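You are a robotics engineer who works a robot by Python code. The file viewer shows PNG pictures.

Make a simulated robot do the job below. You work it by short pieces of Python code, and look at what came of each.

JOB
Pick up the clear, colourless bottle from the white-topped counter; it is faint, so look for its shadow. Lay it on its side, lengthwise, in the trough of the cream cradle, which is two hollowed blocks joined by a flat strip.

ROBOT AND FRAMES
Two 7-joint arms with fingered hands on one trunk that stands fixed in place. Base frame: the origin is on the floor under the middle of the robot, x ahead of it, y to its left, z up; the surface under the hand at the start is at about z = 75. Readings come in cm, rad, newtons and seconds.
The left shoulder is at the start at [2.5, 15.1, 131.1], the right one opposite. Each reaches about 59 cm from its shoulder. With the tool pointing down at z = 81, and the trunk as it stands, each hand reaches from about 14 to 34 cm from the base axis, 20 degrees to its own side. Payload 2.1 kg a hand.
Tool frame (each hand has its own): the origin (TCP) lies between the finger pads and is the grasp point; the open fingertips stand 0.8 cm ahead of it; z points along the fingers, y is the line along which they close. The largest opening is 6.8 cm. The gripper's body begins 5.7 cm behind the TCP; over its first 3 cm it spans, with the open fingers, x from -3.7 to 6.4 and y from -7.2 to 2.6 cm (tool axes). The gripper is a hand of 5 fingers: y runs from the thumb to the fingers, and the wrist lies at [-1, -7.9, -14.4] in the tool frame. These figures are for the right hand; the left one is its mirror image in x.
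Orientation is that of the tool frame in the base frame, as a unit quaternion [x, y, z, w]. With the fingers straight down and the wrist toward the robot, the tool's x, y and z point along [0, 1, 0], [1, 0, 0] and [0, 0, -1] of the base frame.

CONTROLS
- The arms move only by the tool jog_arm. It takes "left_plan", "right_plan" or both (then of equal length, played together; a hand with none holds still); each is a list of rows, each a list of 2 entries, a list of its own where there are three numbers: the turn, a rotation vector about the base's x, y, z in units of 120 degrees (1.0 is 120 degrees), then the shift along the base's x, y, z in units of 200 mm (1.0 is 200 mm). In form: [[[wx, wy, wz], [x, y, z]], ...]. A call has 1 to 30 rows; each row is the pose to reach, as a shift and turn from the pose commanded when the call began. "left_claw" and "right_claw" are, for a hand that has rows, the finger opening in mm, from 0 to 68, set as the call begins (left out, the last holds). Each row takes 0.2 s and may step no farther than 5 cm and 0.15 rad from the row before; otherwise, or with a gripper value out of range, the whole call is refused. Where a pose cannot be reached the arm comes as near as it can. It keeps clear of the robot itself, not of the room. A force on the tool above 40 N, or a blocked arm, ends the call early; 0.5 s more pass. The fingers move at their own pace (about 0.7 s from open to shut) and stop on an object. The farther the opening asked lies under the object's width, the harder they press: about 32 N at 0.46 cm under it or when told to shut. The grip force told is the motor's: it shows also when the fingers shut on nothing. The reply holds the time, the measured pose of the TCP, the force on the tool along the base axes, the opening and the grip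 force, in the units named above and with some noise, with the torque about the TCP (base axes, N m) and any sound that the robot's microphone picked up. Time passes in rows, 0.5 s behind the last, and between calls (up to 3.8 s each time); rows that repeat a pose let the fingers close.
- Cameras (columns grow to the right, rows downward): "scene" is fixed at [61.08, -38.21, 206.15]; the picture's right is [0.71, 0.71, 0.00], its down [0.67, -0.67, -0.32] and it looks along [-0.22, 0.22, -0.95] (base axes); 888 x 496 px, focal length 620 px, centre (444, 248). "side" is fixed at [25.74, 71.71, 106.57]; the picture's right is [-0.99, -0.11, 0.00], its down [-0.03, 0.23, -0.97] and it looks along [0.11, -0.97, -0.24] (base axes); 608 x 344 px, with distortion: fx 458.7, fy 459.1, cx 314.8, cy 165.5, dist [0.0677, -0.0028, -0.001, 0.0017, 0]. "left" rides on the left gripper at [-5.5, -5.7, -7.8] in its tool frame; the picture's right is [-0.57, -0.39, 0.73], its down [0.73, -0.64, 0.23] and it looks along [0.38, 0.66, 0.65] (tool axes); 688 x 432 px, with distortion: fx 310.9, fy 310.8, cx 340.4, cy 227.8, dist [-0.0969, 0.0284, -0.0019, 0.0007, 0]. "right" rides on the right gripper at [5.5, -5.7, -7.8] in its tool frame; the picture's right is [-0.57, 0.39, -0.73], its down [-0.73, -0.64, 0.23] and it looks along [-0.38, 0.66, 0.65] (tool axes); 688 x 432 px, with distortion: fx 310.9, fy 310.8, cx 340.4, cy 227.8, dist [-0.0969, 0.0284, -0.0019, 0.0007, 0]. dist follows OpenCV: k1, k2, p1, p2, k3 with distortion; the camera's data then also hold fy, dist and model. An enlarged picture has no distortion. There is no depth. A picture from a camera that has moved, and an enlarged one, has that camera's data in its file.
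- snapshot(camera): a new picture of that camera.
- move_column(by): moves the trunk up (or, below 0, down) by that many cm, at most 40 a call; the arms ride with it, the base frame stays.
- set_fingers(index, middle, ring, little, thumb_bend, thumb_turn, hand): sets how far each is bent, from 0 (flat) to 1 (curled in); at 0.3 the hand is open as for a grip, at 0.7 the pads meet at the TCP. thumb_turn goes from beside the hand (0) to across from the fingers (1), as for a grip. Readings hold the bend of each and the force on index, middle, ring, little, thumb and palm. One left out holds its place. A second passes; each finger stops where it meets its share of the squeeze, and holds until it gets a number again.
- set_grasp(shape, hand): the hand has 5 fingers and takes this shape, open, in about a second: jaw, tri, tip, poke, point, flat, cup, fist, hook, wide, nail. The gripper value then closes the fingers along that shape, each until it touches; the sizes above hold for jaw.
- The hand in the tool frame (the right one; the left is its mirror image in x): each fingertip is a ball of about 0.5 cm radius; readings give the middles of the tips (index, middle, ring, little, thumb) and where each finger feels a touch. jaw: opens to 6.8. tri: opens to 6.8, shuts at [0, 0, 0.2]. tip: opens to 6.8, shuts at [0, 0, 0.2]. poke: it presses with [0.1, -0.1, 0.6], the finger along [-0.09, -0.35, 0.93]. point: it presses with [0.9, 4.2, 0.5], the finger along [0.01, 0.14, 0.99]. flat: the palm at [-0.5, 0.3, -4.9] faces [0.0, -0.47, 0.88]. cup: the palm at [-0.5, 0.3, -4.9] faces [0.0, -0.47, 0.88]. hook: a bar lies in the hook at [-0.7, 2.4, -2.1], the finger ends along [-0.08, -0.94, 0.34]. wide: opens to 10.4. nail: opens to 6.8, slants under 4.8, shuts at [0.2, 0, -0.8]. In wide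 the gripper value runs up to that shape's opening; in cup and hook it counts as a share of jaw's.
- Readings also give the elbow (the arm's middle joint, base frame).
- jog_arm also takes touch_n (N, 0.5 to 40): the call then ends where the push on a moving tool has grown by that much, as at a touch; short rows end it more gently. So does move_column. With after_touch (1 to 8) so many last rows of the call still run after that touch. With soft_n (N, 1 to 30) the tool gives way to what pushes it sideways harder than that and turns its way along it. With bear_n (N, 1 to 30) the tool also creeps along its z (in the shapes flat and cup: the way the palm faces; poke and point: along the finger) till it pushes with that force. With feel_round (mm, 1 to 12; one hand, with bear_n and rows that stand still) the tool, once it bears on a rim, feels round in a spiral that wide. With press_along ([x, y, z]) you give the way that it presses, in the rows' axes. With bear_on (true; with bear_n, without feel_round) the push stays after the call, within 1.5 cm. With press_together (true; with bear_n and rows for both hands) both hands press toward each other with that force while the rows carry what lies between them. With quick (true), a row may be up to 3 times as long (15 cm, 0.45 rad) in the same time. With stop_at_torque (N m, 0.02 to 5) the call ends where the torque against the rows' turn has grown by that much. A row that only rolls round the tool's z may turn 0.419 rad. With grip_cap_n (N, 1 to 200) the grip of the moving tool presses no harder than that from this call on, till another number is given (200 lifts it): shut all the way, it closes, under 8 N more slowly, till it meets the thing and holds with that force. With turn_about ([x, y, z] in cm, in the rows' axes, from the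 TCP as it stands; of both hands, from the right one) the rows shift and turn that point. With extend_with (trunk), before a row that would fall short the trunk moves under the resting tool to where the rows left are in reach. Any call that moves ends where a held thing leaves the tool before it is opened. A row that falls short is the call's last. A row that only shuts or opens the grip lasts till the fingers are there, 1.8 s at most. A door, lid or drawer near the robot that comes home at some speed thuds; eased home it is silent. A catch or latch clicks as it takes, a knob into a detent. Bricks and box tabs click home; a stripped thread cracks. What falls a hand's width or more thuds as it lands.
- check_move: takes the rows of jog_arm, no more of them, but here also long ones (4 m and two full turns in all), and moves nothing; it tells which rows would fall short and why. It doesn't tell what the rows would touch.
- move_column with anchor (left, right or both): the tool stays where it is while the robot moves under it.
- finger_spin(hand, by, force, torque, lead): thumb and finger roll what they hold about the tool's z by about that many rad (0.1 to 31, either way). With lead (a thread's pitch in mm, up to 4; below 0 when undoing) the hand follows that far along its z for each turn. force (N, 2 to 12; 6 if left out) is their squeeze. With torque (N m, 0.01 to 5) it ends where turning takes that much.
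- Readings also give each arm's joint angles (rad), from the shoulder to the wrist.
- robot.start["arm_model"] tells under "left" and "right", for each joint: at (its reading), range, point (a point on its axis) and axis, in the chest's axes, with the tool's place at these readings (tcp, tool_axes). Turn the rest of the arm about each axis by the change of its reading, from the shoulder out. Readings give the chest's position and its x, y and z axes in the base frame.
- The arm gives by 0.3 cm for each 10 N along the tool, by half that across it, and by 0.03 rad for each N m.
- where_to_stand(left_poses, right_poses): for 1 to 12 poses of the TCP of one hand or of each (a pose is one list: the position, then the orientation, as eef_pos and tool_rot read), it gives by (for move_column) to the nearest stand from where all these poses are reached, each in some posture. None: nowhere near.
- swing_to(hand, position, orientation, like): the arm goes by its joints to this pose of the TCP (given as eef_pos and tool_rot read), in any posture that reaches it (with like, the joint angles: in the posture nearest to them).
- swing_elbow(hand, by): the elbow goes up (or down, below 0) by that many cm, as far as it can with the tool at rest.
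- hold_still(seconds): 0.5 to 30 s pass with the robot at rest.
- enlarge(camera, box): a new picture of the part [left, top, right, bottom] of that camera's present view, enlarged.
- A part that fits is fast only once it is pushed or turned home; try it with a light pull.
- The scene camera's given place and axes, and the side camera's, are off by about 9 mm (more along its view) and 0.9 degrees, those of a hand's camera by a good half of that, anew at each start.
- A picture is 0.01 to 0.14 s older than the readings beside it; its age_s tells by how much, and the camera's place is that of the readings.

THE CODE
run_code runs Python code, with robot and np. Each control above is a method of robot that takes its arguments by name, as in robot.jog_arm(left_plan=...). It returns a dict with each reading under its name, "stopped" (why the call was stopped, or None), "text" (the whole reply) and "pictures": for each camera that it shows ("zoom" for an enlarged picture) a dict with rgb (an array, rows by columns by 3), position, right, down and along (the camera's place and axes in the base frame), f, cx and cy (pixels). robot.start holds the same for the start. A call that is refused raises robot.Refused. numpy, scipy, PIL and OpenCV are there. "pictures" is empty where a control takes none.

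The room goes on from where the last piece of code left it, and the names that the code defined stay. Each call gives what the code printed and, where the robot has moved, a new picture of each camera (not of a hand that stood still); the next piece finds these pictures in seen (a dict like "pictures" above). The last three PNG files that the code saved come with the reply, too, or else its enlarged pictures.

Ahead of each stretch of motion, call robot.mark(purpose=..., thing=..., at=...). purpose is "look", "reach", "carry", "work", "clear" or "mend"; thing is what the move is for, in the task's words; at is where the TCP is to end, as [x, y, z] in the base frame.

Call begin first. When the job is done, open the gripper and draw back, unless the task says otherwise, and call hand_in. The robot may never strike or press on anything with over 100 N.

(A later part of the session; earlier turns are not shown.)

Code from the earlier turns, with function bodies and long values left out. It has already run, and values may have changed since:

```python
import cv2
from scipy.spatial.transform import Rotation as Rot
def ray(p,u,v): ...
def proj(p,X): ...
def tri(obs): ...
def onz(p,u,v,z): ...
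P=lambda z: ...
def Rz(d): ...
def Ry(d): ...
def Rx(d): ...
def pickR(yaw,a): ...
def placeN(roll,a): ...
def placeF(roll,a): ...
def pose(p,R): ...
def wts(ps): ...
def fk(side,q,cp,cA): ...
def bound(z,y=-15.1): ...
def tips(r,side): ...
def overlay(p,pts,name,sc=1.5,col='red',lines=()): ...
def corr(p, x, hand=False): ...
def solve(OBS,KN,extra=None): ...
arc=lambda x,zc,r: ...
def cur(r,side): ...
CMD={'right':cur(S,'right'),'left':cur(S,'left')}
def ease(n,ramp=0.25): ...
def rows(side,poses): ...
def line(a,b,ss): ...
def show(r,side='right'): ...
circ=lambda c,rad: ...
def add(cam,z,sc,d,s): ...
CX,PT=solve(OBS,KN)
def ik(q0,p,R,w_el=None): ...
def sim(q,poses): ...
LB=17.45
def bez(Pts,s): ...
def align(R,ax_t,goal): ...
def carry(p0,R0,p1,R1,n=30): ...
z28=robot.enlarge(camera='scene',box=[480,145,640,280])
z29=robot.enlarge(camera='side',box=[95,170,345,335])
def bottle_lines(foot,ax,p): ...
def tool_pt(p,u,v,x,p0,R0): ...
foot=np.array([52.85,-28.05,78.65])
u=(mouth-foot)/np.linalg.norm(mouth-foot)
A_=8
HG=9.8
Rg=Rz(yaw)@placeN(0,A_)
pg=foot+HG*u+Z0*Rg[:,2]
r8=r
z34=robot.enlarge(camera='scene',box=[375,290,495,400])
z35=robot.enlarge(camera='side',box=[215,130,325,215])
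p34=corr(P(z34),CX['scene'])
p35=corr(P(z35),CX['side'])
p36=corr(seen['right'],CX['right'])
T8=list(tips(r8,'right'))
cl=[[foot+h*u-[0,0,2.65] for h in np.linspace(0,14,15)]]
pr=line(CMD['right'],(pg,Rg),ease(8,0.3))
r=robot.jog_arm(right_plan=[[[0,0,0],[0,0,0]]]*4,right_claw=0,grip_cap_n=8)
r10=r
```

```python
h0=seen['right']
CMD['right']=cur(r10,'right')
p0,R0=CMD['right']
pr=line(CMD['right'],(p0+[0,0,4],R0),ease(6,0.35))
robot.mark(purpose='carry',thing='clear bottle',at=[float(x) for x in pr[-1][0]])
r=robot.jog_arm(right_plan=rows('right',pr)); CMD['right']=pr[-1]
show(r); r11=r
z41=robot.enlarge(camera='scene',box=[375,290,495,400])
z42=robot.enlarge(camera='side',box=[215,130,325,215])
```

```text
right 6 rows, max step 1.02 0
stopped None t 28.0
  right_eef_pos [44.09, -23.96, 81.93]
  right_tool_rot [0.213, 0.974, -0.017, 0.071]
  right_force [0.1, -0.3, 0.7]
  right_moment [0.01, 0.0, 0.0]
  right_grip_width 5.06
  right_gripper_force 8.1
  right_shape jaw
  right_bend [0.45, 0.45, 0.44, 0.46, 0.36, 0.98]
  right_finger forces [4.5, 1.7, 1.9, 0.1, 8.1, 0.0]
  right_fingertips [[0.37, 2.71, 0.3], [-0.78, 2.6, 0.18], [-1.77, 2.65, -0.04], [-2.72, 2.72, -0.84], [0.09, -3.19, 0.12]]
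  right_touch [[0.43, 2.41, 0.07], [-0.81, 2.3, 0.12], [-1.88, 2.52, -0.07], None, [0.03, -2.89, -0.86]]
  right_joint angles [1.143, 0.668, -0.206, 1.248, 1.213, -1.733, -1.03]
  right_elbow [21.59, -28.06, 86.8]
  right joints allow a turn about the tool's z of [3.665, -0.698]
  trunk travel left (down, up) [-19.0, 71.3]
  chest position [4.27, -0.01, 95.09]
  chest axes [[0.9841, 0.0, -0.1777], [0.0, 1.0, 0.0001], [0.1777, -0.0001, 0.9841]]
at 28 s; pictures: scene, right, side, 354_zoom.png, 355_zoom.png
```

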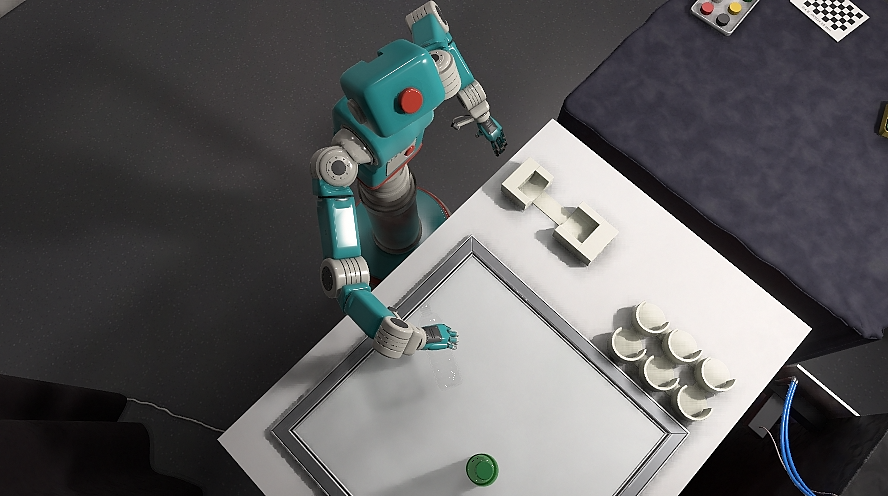

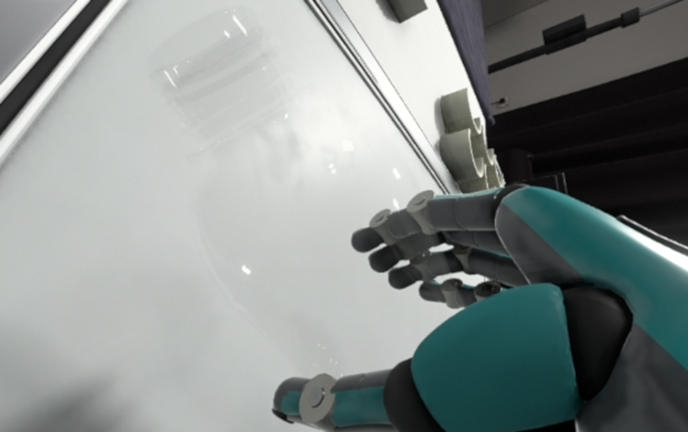

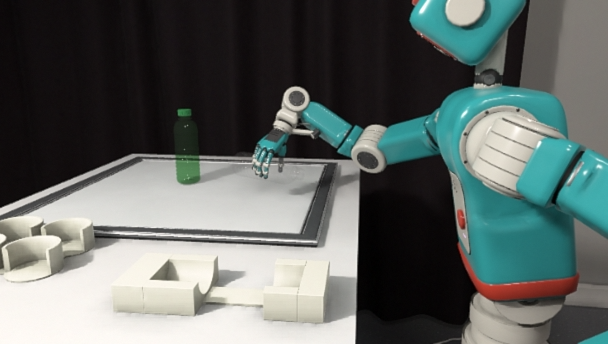

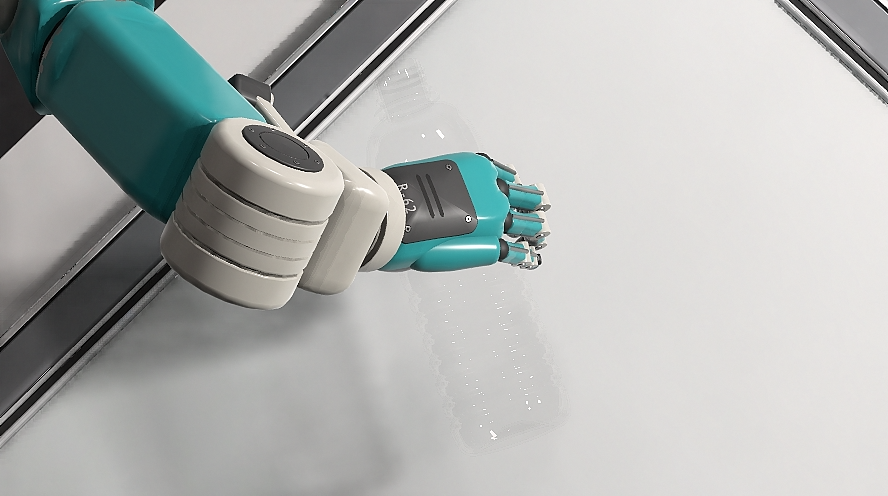

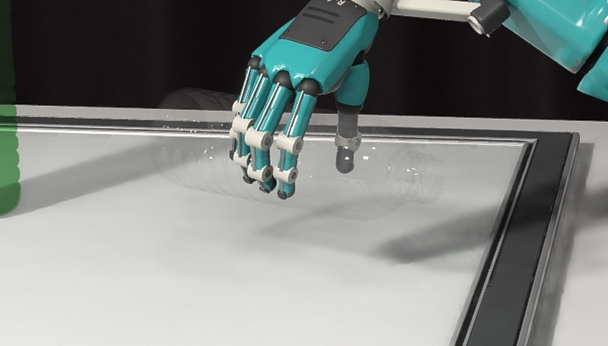

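```python
def enh(p,g=5,s=25):
    q=dict(p);a=np.asarray(p['rgb']).astype(np.float32);b=cv2.GaussianBlur(a,(0,0),1.0)
    m=np.stack([cv2.medianBlur(np.ascontiguousarray(b[...,i]).astype(np.uint8),2*s+1) for i in range(3)],-1).astype(np.float32)
    q['rgb']=np.clip(128+g*(b-m),0,255);return q
p41=corr(P(z41),CX['scene']);p42=corr(P(z42),CX['side']);p43=corr(seen['right'],CX['right'])
f1=np.array([52.72,-28.35,82.7]);m1=np.array([37.12,-20.55,82.68]);u1=(m1-f1)/np.linalg.norm(m1-f1)
overlay(enh(p41,8,50),[],'a.png',1.7,lines=bottle_lines(f1,u1,p41));overlay(enh(p42,6,15),[],'b.png',2.4,lines=bottle_lines(f1,u1,p42));overlay(enh(p43,8,40),[],'c.png',2.2,lines=bottle_lines(f1,u1,p43))
```

```text
at 28 s; pictures: a.png, b.png, c.png
```

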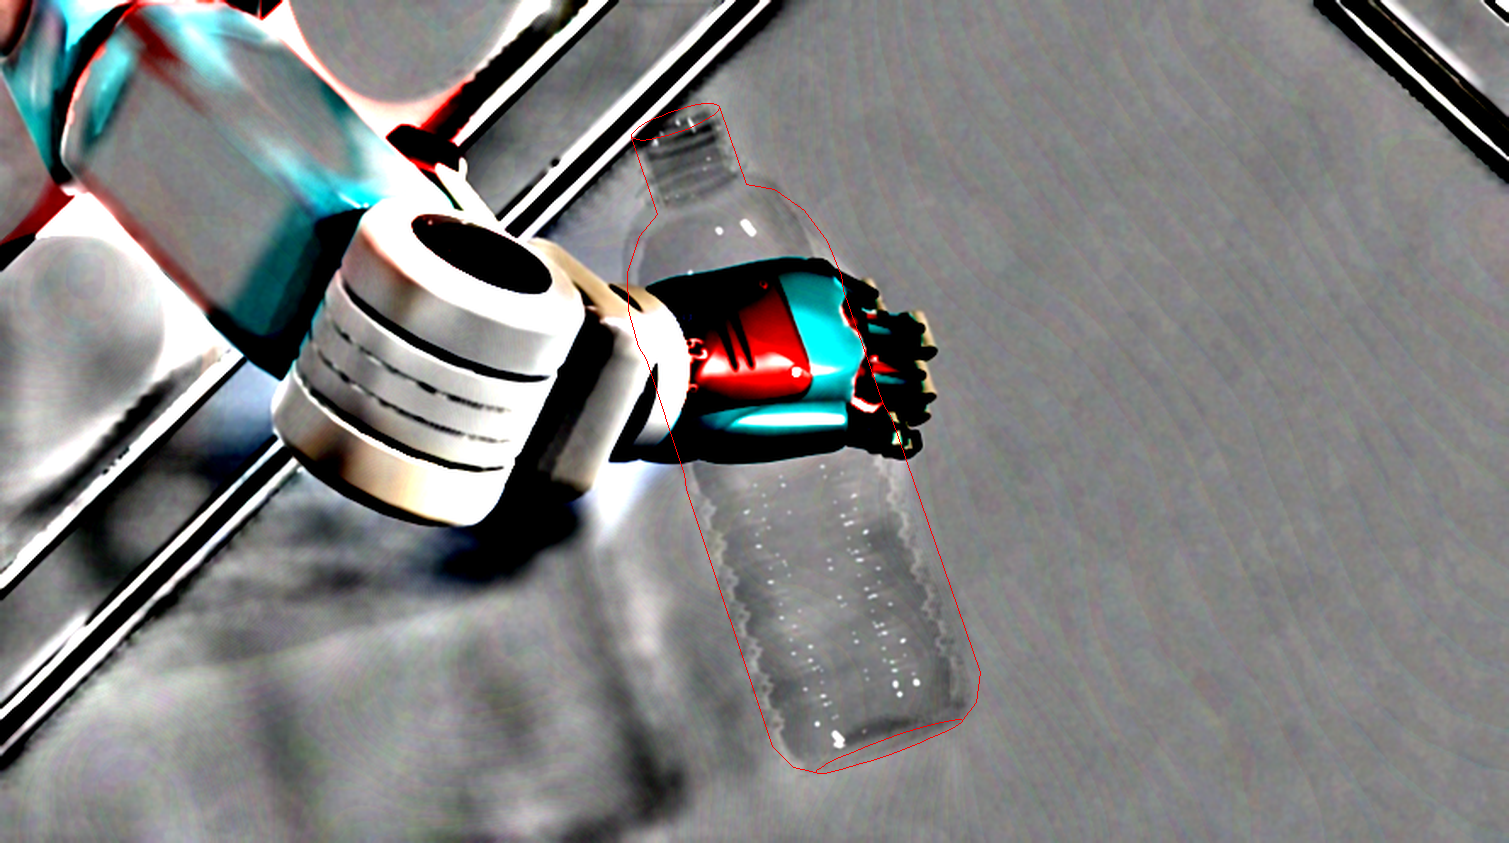

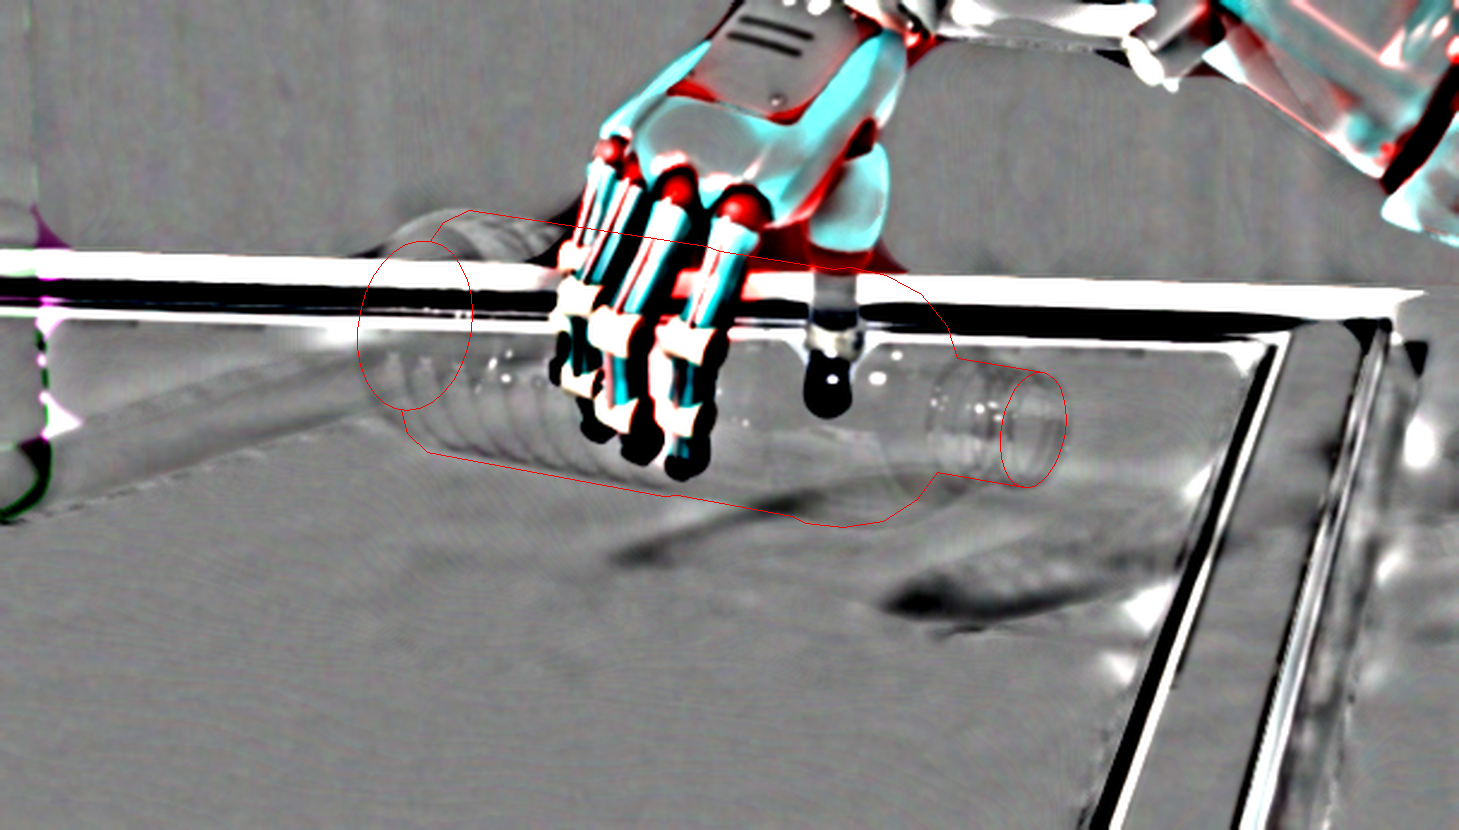

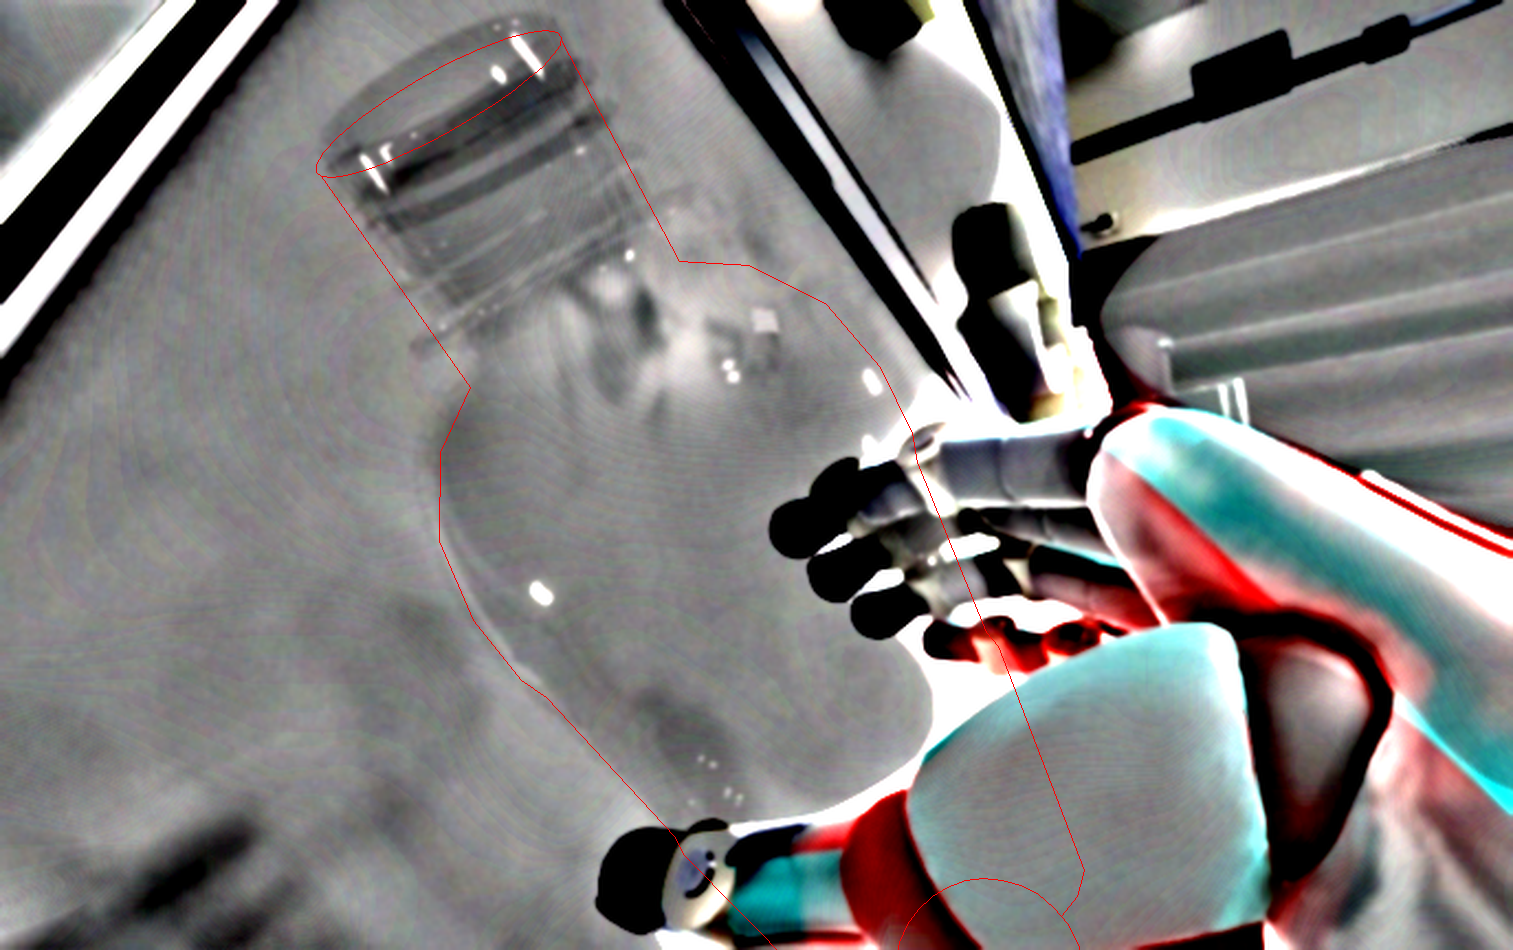

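```python
f1=np.array([52.68,-28.42,82.7]);m1=np.array([37.08,-20.6,82.7]);u1=(m1-f1)/np.linalg.norm(m1-f1)
p0,R0=cur(r11,'right'); CMD['right']=(p0,R0)
b_foot=R0.T@(f1-p0); b_ax=R0.T@u1; print(b_foot,b_ax,b_foot+HG*b_ax)
Rp=align(placeN(12,A_),b_ax,np.array([-1.,0,0]))
mouth_goal=np.array([32.65,17.03,78.85])
pp_=mouth_goal-Rp@(b_foot+LB*b_ax);print(pp_)
p1=pp_+[0,0,4.5]
n=21;ss=ease(n,0.25);w=Rot.from_matrix(Rp@R0.T).as_rotvec()
ctrl=[p0,[45.5,-12,84.5],[44,8,85],p1]
cpz=[(bez(ctrl,s),Rot.from_rotvec(s*w).as_matrix()@R0) for s in ss]
q4=sim(r11['right_joint angles'],cpz[::3]+[cpz[-1],(pp_,Rp)])
rr=rows('right',cpz)
c=robot.check_move(right_plan=rows('right',cpz+[(pp_,Rp),(pp_-[0,0,.5],Rp)]));print(c['text'])
if c['text'].startswith('every row'):
    robot.mark(purpose='carry',thing='clear bottle',at=[float(x) for x in p1])
    r=robot.jog_arm(right_plan=rr); CMD['right']=cpz[-1]
    show(r); r12=r
    z44=robot.enlarge(camera='scene',box=[480,145,640,280])
    z45=robot.enlarge(camera='side',box=[95,190,345,335])
```

```text
[-9.68 -0.47  0.65] [ 0.99  0.03 -0.15] [ 0.01 -0.14 -0.78]
[40.42 17.33 78.13]
[ 44.12 -23.74  81.98] [ 1.15  0.66 -0.22  1.22  1.21 -1.73 -1.04] elbow [ 21.92 -27.91  87.1 ] edge 12.4 err 0.00
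[ 44.42 -20.28  82.62] [ 1.17  0.59 -0.24  1.29  1.2  -1.73 -0.97] elbow [ 22.72 -26.66  86.8 ] edge 11.9 err 0.00
[ 44.61 -12.53  83.58] [ 1.19  0.43 -0.32  1.38  1.17 -1.71 -0.83] elbow [ 24.34 -23.37  86.29] edge 11.1 err 0.00
[44.24 -3.79 84.1 ] [ 1.23  0.23 -0.42  1.39  1.11 -1.65 -0.73] elbow [ 25.74 -18.91  86.2 ] edge 11.0 err 0.00
[43.33  4.79 84.08] [ 1.27  0.01 -0.52  1.29  1.04 -1.54 -0.7 ] elbow [ 26.31 -13.99  86.72] edge 11.5 err 0.00
[41.9  12.43 83.51] [ 1.31 -0.2  -0.59  1.09  1.   -1.4  -0.74] elbow [25.92 -9.3  87.76] edge 12.6 err 0.00
[40.68 16.63 82.79] [ 1.33 -0.32 -0.62  0.94  0.99 -1.31 -0.8 ] elbow [25.24 -6.64 88.55] edge 13.3 err 0.00
[40.42 17.33 82.63] [ 1.33 -0.35 -0.62  0.91  0.99 -1.29 -0.82] elbow [25.09 -6.2  88.68] edge 13.5 err 0.00
[40.42 17.33 78.13] [ 1.23 -0.34 -0.65  0.87  0.98 -1.2  -0.91] elbow [24.35 -6.32 86.62] edge 11.5 err 0.00
right 21 rows, max step 2.94 0.032
right 23 rows, max step 4.5 0.032
every row is in reach
right fingertips at the last pose, as now bent (base frame): [[40.0, 19.9, 77.8], [41.2, 20.0, 78.0], [42.1, 19.9, 78.4], [43.0, 19.7, 79.3], [40.5, 14.2, 76.7]]
stopped None t 33.3
  right_eef_pos [40.35, 17.33, 82.53]
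  right_tool_rot [-0.009, 0.991, 0.109, 0.076]
  right_force [1.1, 0.9, -0.9]
  right_moment [-0.01, 0.02, -0.04]
  right_grip_width 4.95
  right_gripper_force 7.9
  right_shape jaw
  right_bend [0.45, 0.45, 0.45, 0.48, 0.36, 0.98]
  right_finger forces [4.1, 1.4, 1.7, 0.9, 8.0, 0.1]
  right_fingertips [[0.38, 2.62, 0.17], [-0.73, 2.59, 0.27], [-1.76, 2.57, 0.03], [-2.77, 2.57, -0.77], [0.09, -3.19, 0.12]]
  right_touch [[0.42, 2.35, 0.13], [-0.81, 2.34, 0.23], [-1.78, 2.29, -0.08], [-2.77, 2.29, -0.86], [0.11, -2.9, -0.83]]
  right_joint angles [1.48, -0.178, -1.045, 0.967, 1.4, -1.07, -0.698]
  right_elbow [26.57, -9.07, 90.55]
  right joints allow a turn about the tool's z of [1.745, -0.175]
  trunk travel left (down, up) [-19.0, 71.3]
  chest position [4.18, 0.27, 95.18]
  chest axes [[0.9842, -0.0003, -0.1773], [0.0, 1.0, -0.0018], [0.1773, 0.0018, 0.9842]]
at 33 s; pictures: scene, right, side, 359_zoom.png, 360_zoom.png
```

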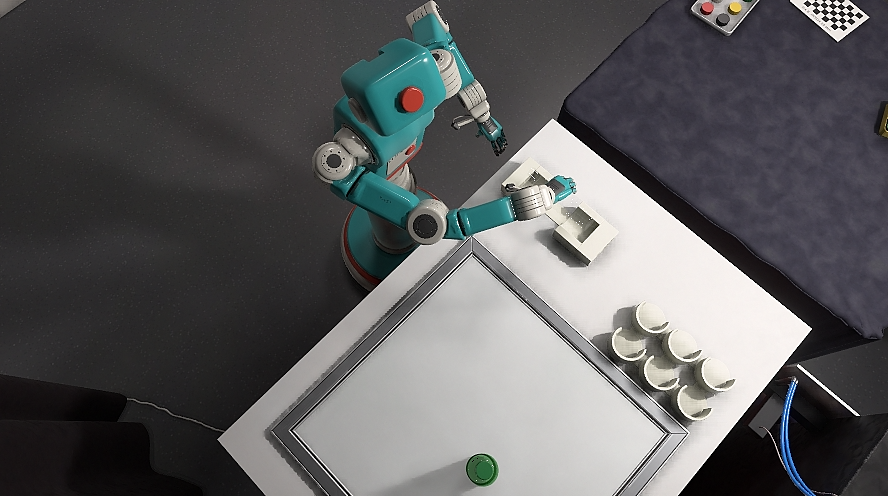

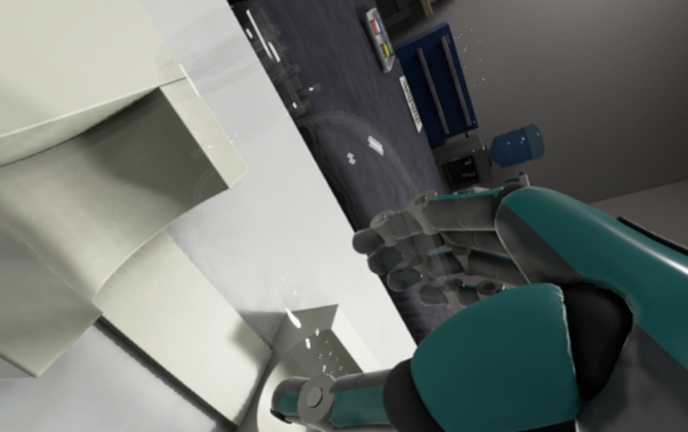

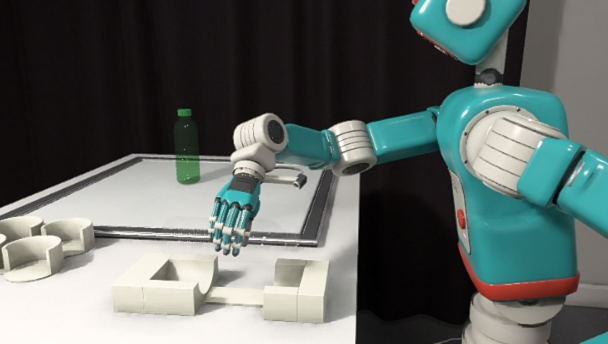

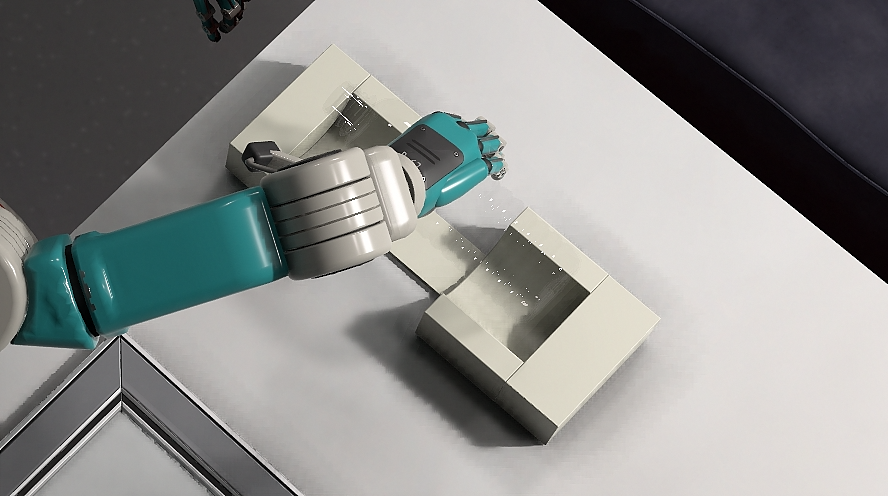

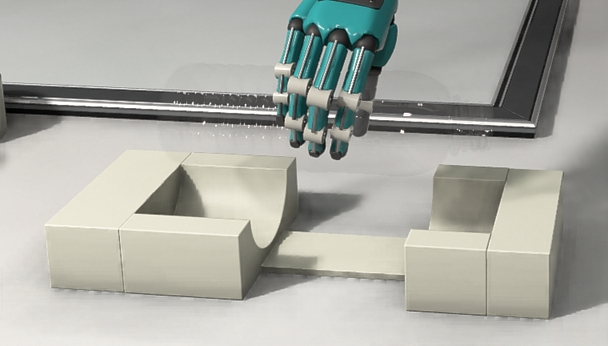

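```python
z45=robot.enlarge(camera='side',box=[95,170,345,335])
def dif(p,p0,g=10):
    q=dict(p);a=cv2.GaussianBlur(np.asarray(p['rgb']).astype(np.float32),(0,0),.8);b=cv2.GaussianBlur(np.asarray(p0['rgb']).astype(np.float32),(0,0),.8)
    k=np.median((a+1)/(b+1),axis=(0,1));q['rgb']=np.clip(128+g*(a-k*b),0,255);return q
p0,R0=cur(r12,'right');f2=p0+R0@b_foot;u2=R0@b_ax;print(f2,f2+LB*u2)
p44=corr(P(z44),CX['scene']);p45=corr(P(z45),CX['side']);p46=corr(seen['right'],CX['right'])
overlay(dif(p44,P(z28),8),[],'a.png',1.8,lines=bottle_lines(f2,u2,p44));overlay(dif(p45,P(z29),8),list(tips(r12,'right')),'b.png',2.6,lines=bottle_lines(f2,u2,p45));overlay(enh(p46,5,40),[PT[k] for k in('A4','Ail','A3','B1','Bil')]+list(tips(r12,'right')),'c.png',2.2,lines=bottle_lines(f2,u2,p46))
```

```text
[50.03 17.03 83.28] [32.58 17.03 83.23]
at 33 s; pictures: a.png, b.png, c.png
```

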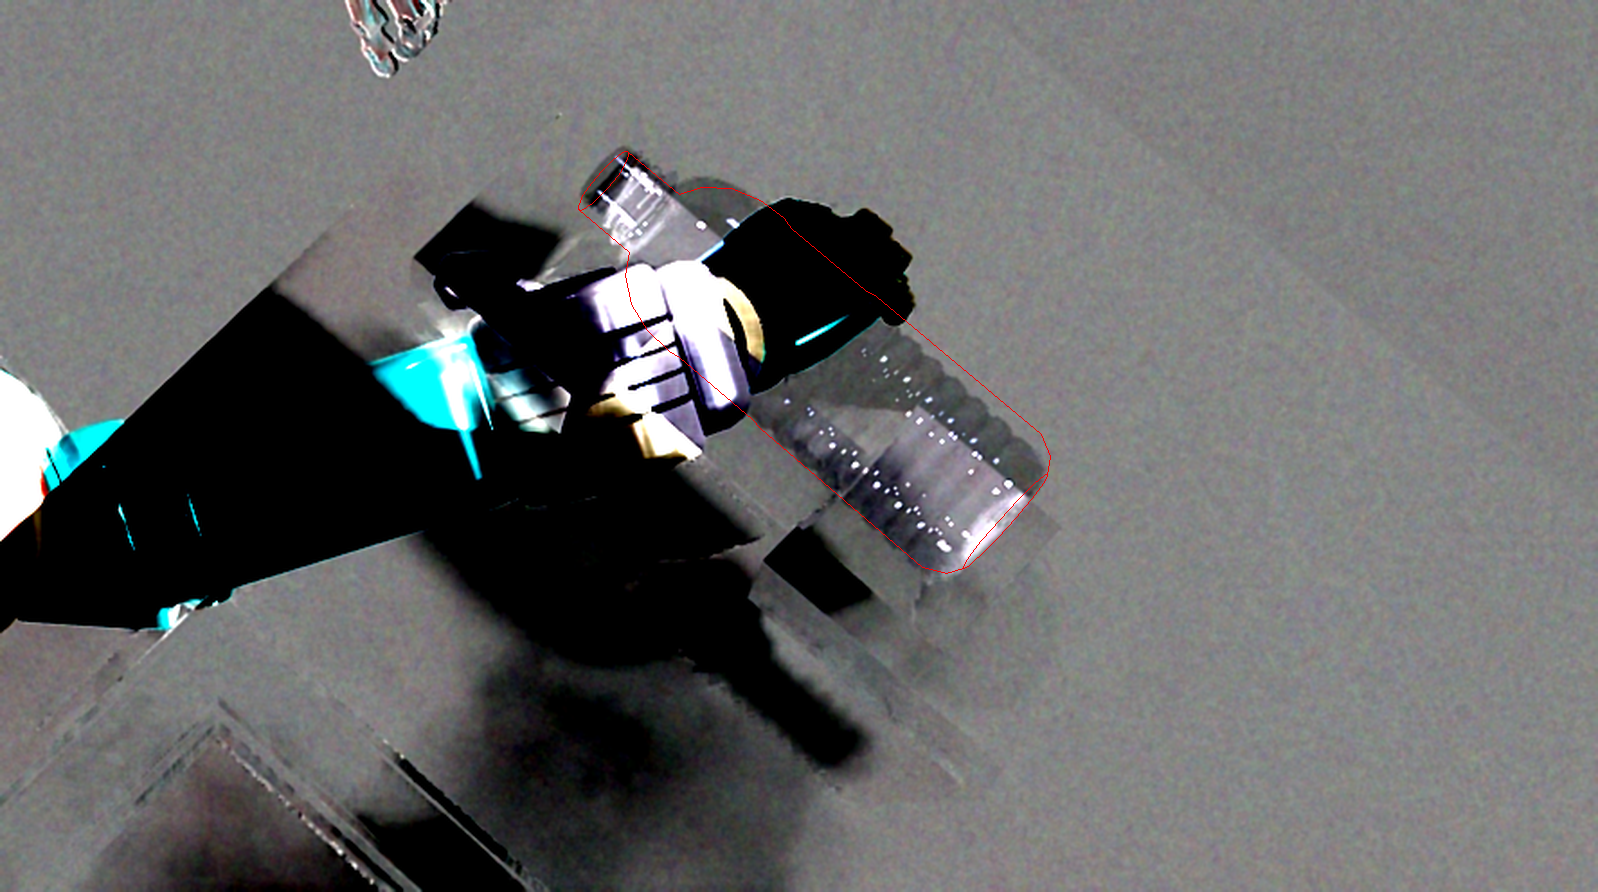

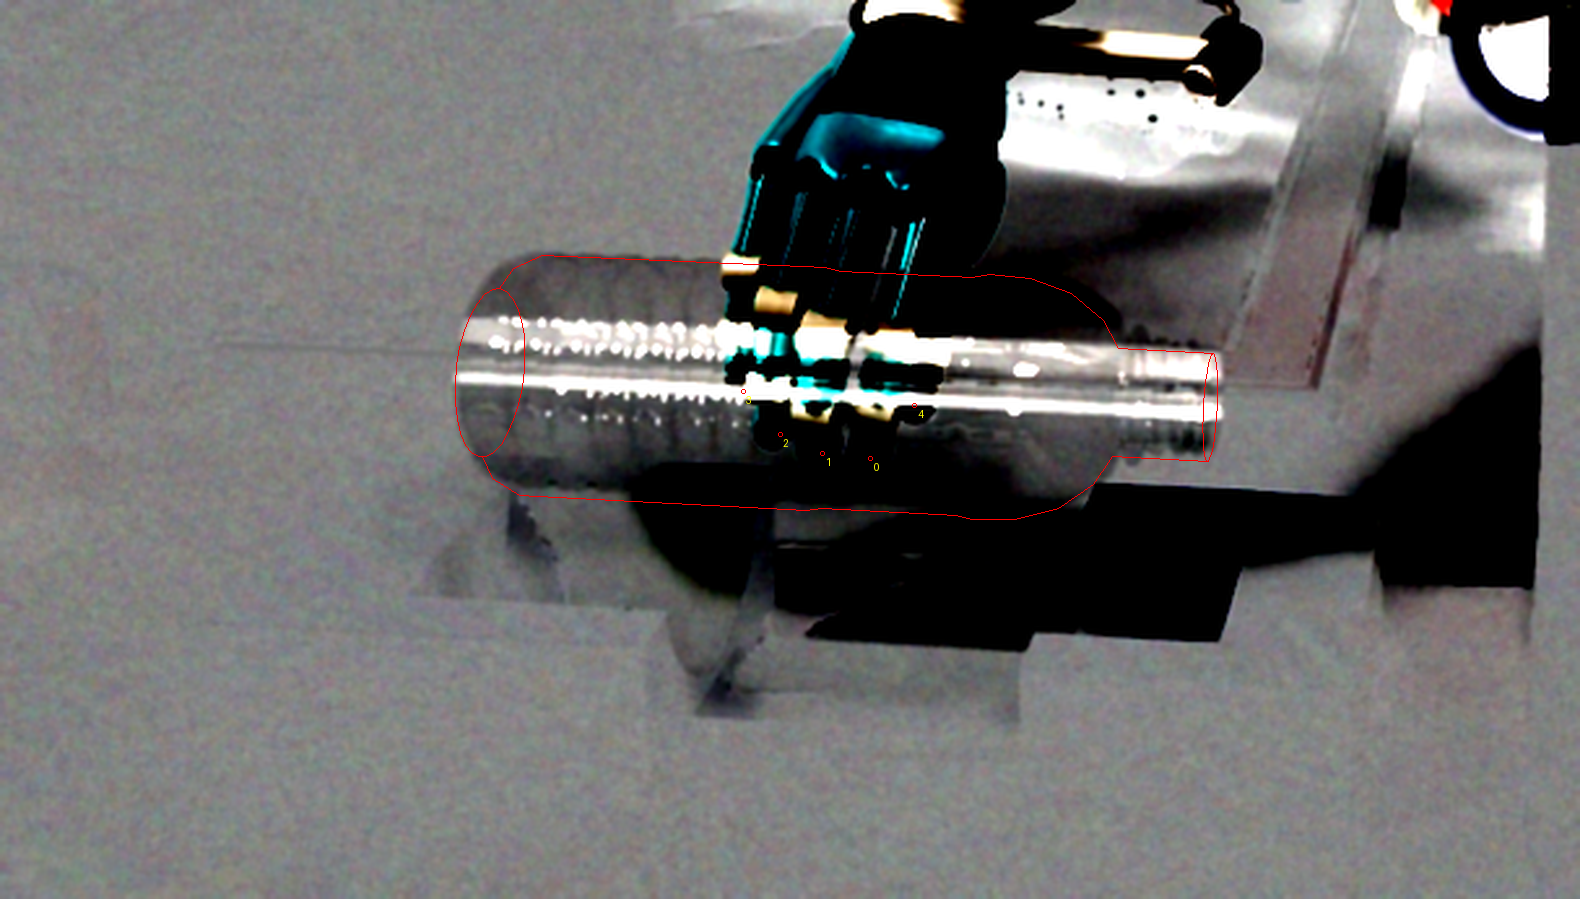

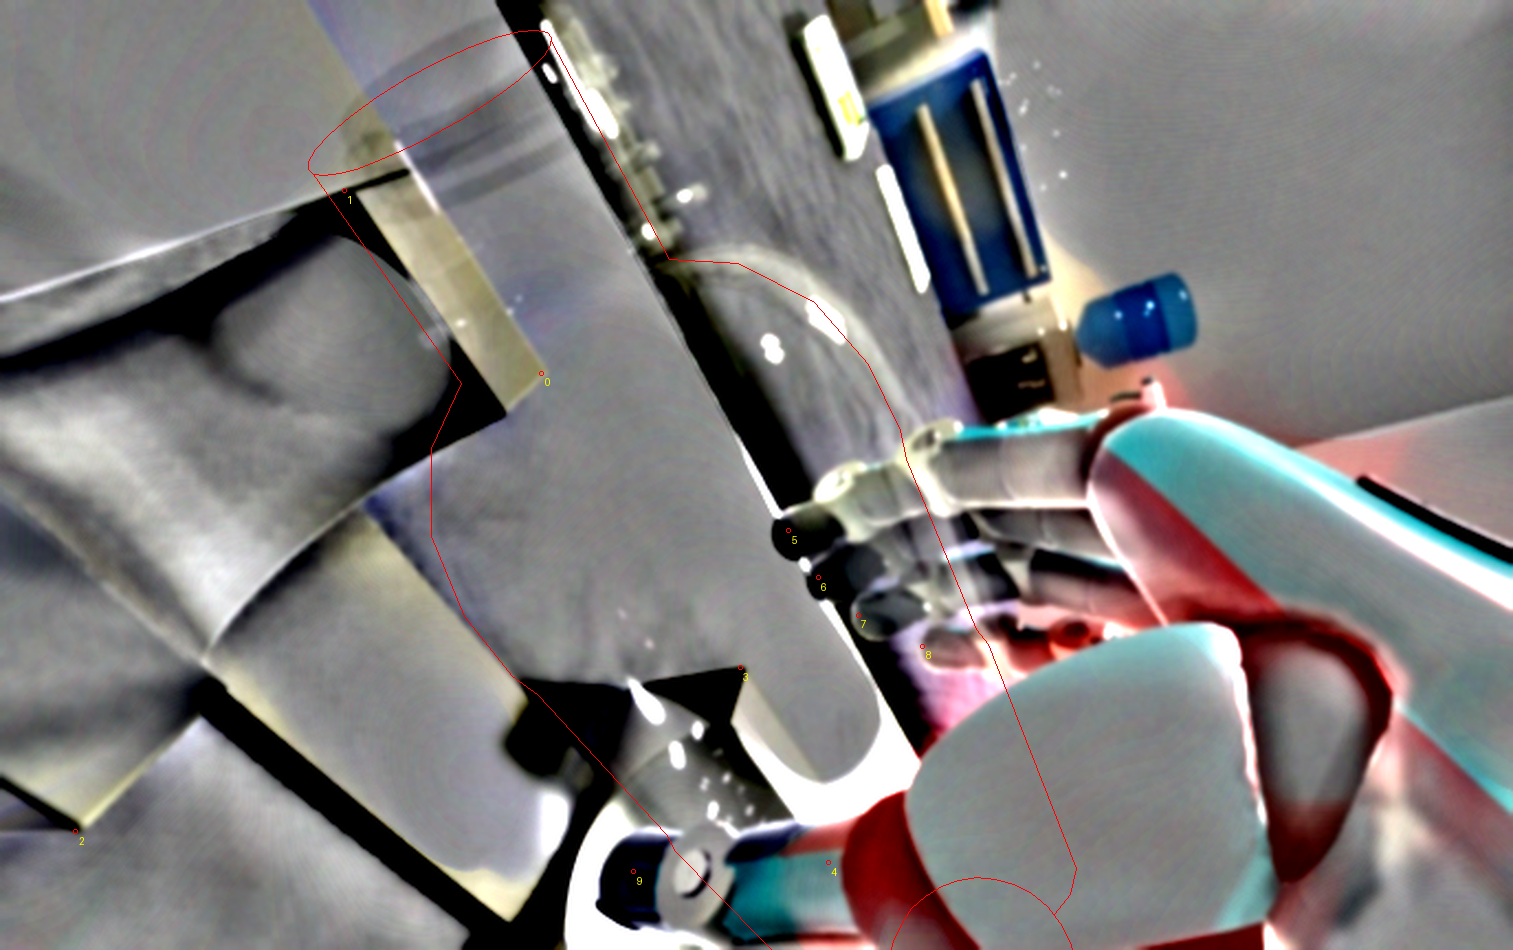

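```python
f2=np.array([49.95,16.92,83.4]);m2=np.array([32.47,17.15,83.35]);u2=(m2-f2)/np.linalg.norm(m2-f2)
p0,R0=cur(r12,'right');CMD['right']=(p0,R0)
b_foot=R0.T@(f2-p0);b_ax=R0.T@u2
Rp=align(R0,b_ax,np.array([-1,-0.003,0])/np.hypot(1,.003))
pp_=np.array([32.62,17.02,78.65])-Rp@(b_foot+17.48*b_ax);print(pp_)
dz=np.array([0.4,0.9,1.4,1.9,2.4,2.9,3.3,3.65,3.95,4.2,4.4,4.55,p0[2]-pp_[2]])
w=Rot.from_matrix(Rp@R0.T).as_rotvec()
pr=[]
for d in dz:
    s=min(1,d/1.4);pr.append((np.r_[p0[:2]+s*(pp_-p0)[:2],p0[2]-d],Rot.from_rotvec(s*w).as_matrix()@R0))
robot.mark(purpose='carry',thing='clear bottle',at=[float(x) for x in pp_])
r=robot.jog_arm(right_plan=rows('right',pr),touch_n=2.5)
show(r); r13=r
z47=robot.enlarge(camera='scene',box=[480,145,640,280])
z48=robot.enlarge(camera='side',box=[95,170,345,335])
p0,R0=cur(r13,'right');f3=p0+R0@b_foot;u3=R0@b_ax;print(f3,f3+LB*u3)
p47=corr(P(z47),CX['scene']);p48=corr(P(z48),CX['side'])
overlay(dif(p47,P(z28),8),[],'a.png',1.8,lines=bottle_lines(f3,u3,p47));overlay(dif(p48,P(z29),8),[],'b.png',2.6,lines=bottle_lines(f3,u3,p48));overlay(p48,[],'c.png',2)
```

```text
[40.49 17.33 77.81]
right 13 rows, max step 0.5 0.006
stopped stopped in row 13 (right hand): the force on the tool changed by as much as was asked; the commanded pose now lies on the row's line, as far along as the tool got t 36.8
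  right_eef_pos [40.56, 17.39, 77.83]
  right_tool_rot [-0.015, 0.991, 0.108, 0.075]
  right_force [0.4, -0.6, 1.1]
  right_moment [0.02, 0.01, 0.0]
  right_grip_width 4.97
  right_gripper_force 7.8
  right_shape jaw
  right_bend [0.46, 0.45, 0.45, 0.48, 0.36, 0.98]
  right_finger forces [4.3, 1.4, 1.7, 1.5, 8.0, 0.0]
  right_fingertips [[0.3, 2.42, 0.32], [-0.74, 2.58, 0.3], [-1.76, 2.57, 0.03], [-2.73, 2.47, -0.78], [0.13, -3.27, 0.14]]
  right_touch [[0.42, 2.29, 0.02], [-0.75, 2.19, 0.18], [-1.79, 2.34, -0.06], [-2.73, 2.25, -0.86], [0.12, -3.01, -0.79]]
  right_joint angles [1.541, -0.147, -1.414, 0.878, 1.772, -0.82, -0.841]
  right_elbow [26.95, -9.39, 90.64]
  right joints allow a turn about the tool's z of [0.175, -0.175]
  trunk travel left (down, up) [-19.1, 71.3]
  chest position [4.16, 0.28, 95.14]
  chest axes [[0.9842, -0.0003, -0.1773], [0.0, 1.0, -0.0019], [0.1773, 0.0018, 0.9842]]
[50.16 17.1  78.69] [32.71 17.12 78.66]
at 37 s; pictures: scene, right, side, a.png, b.png, c.png
```

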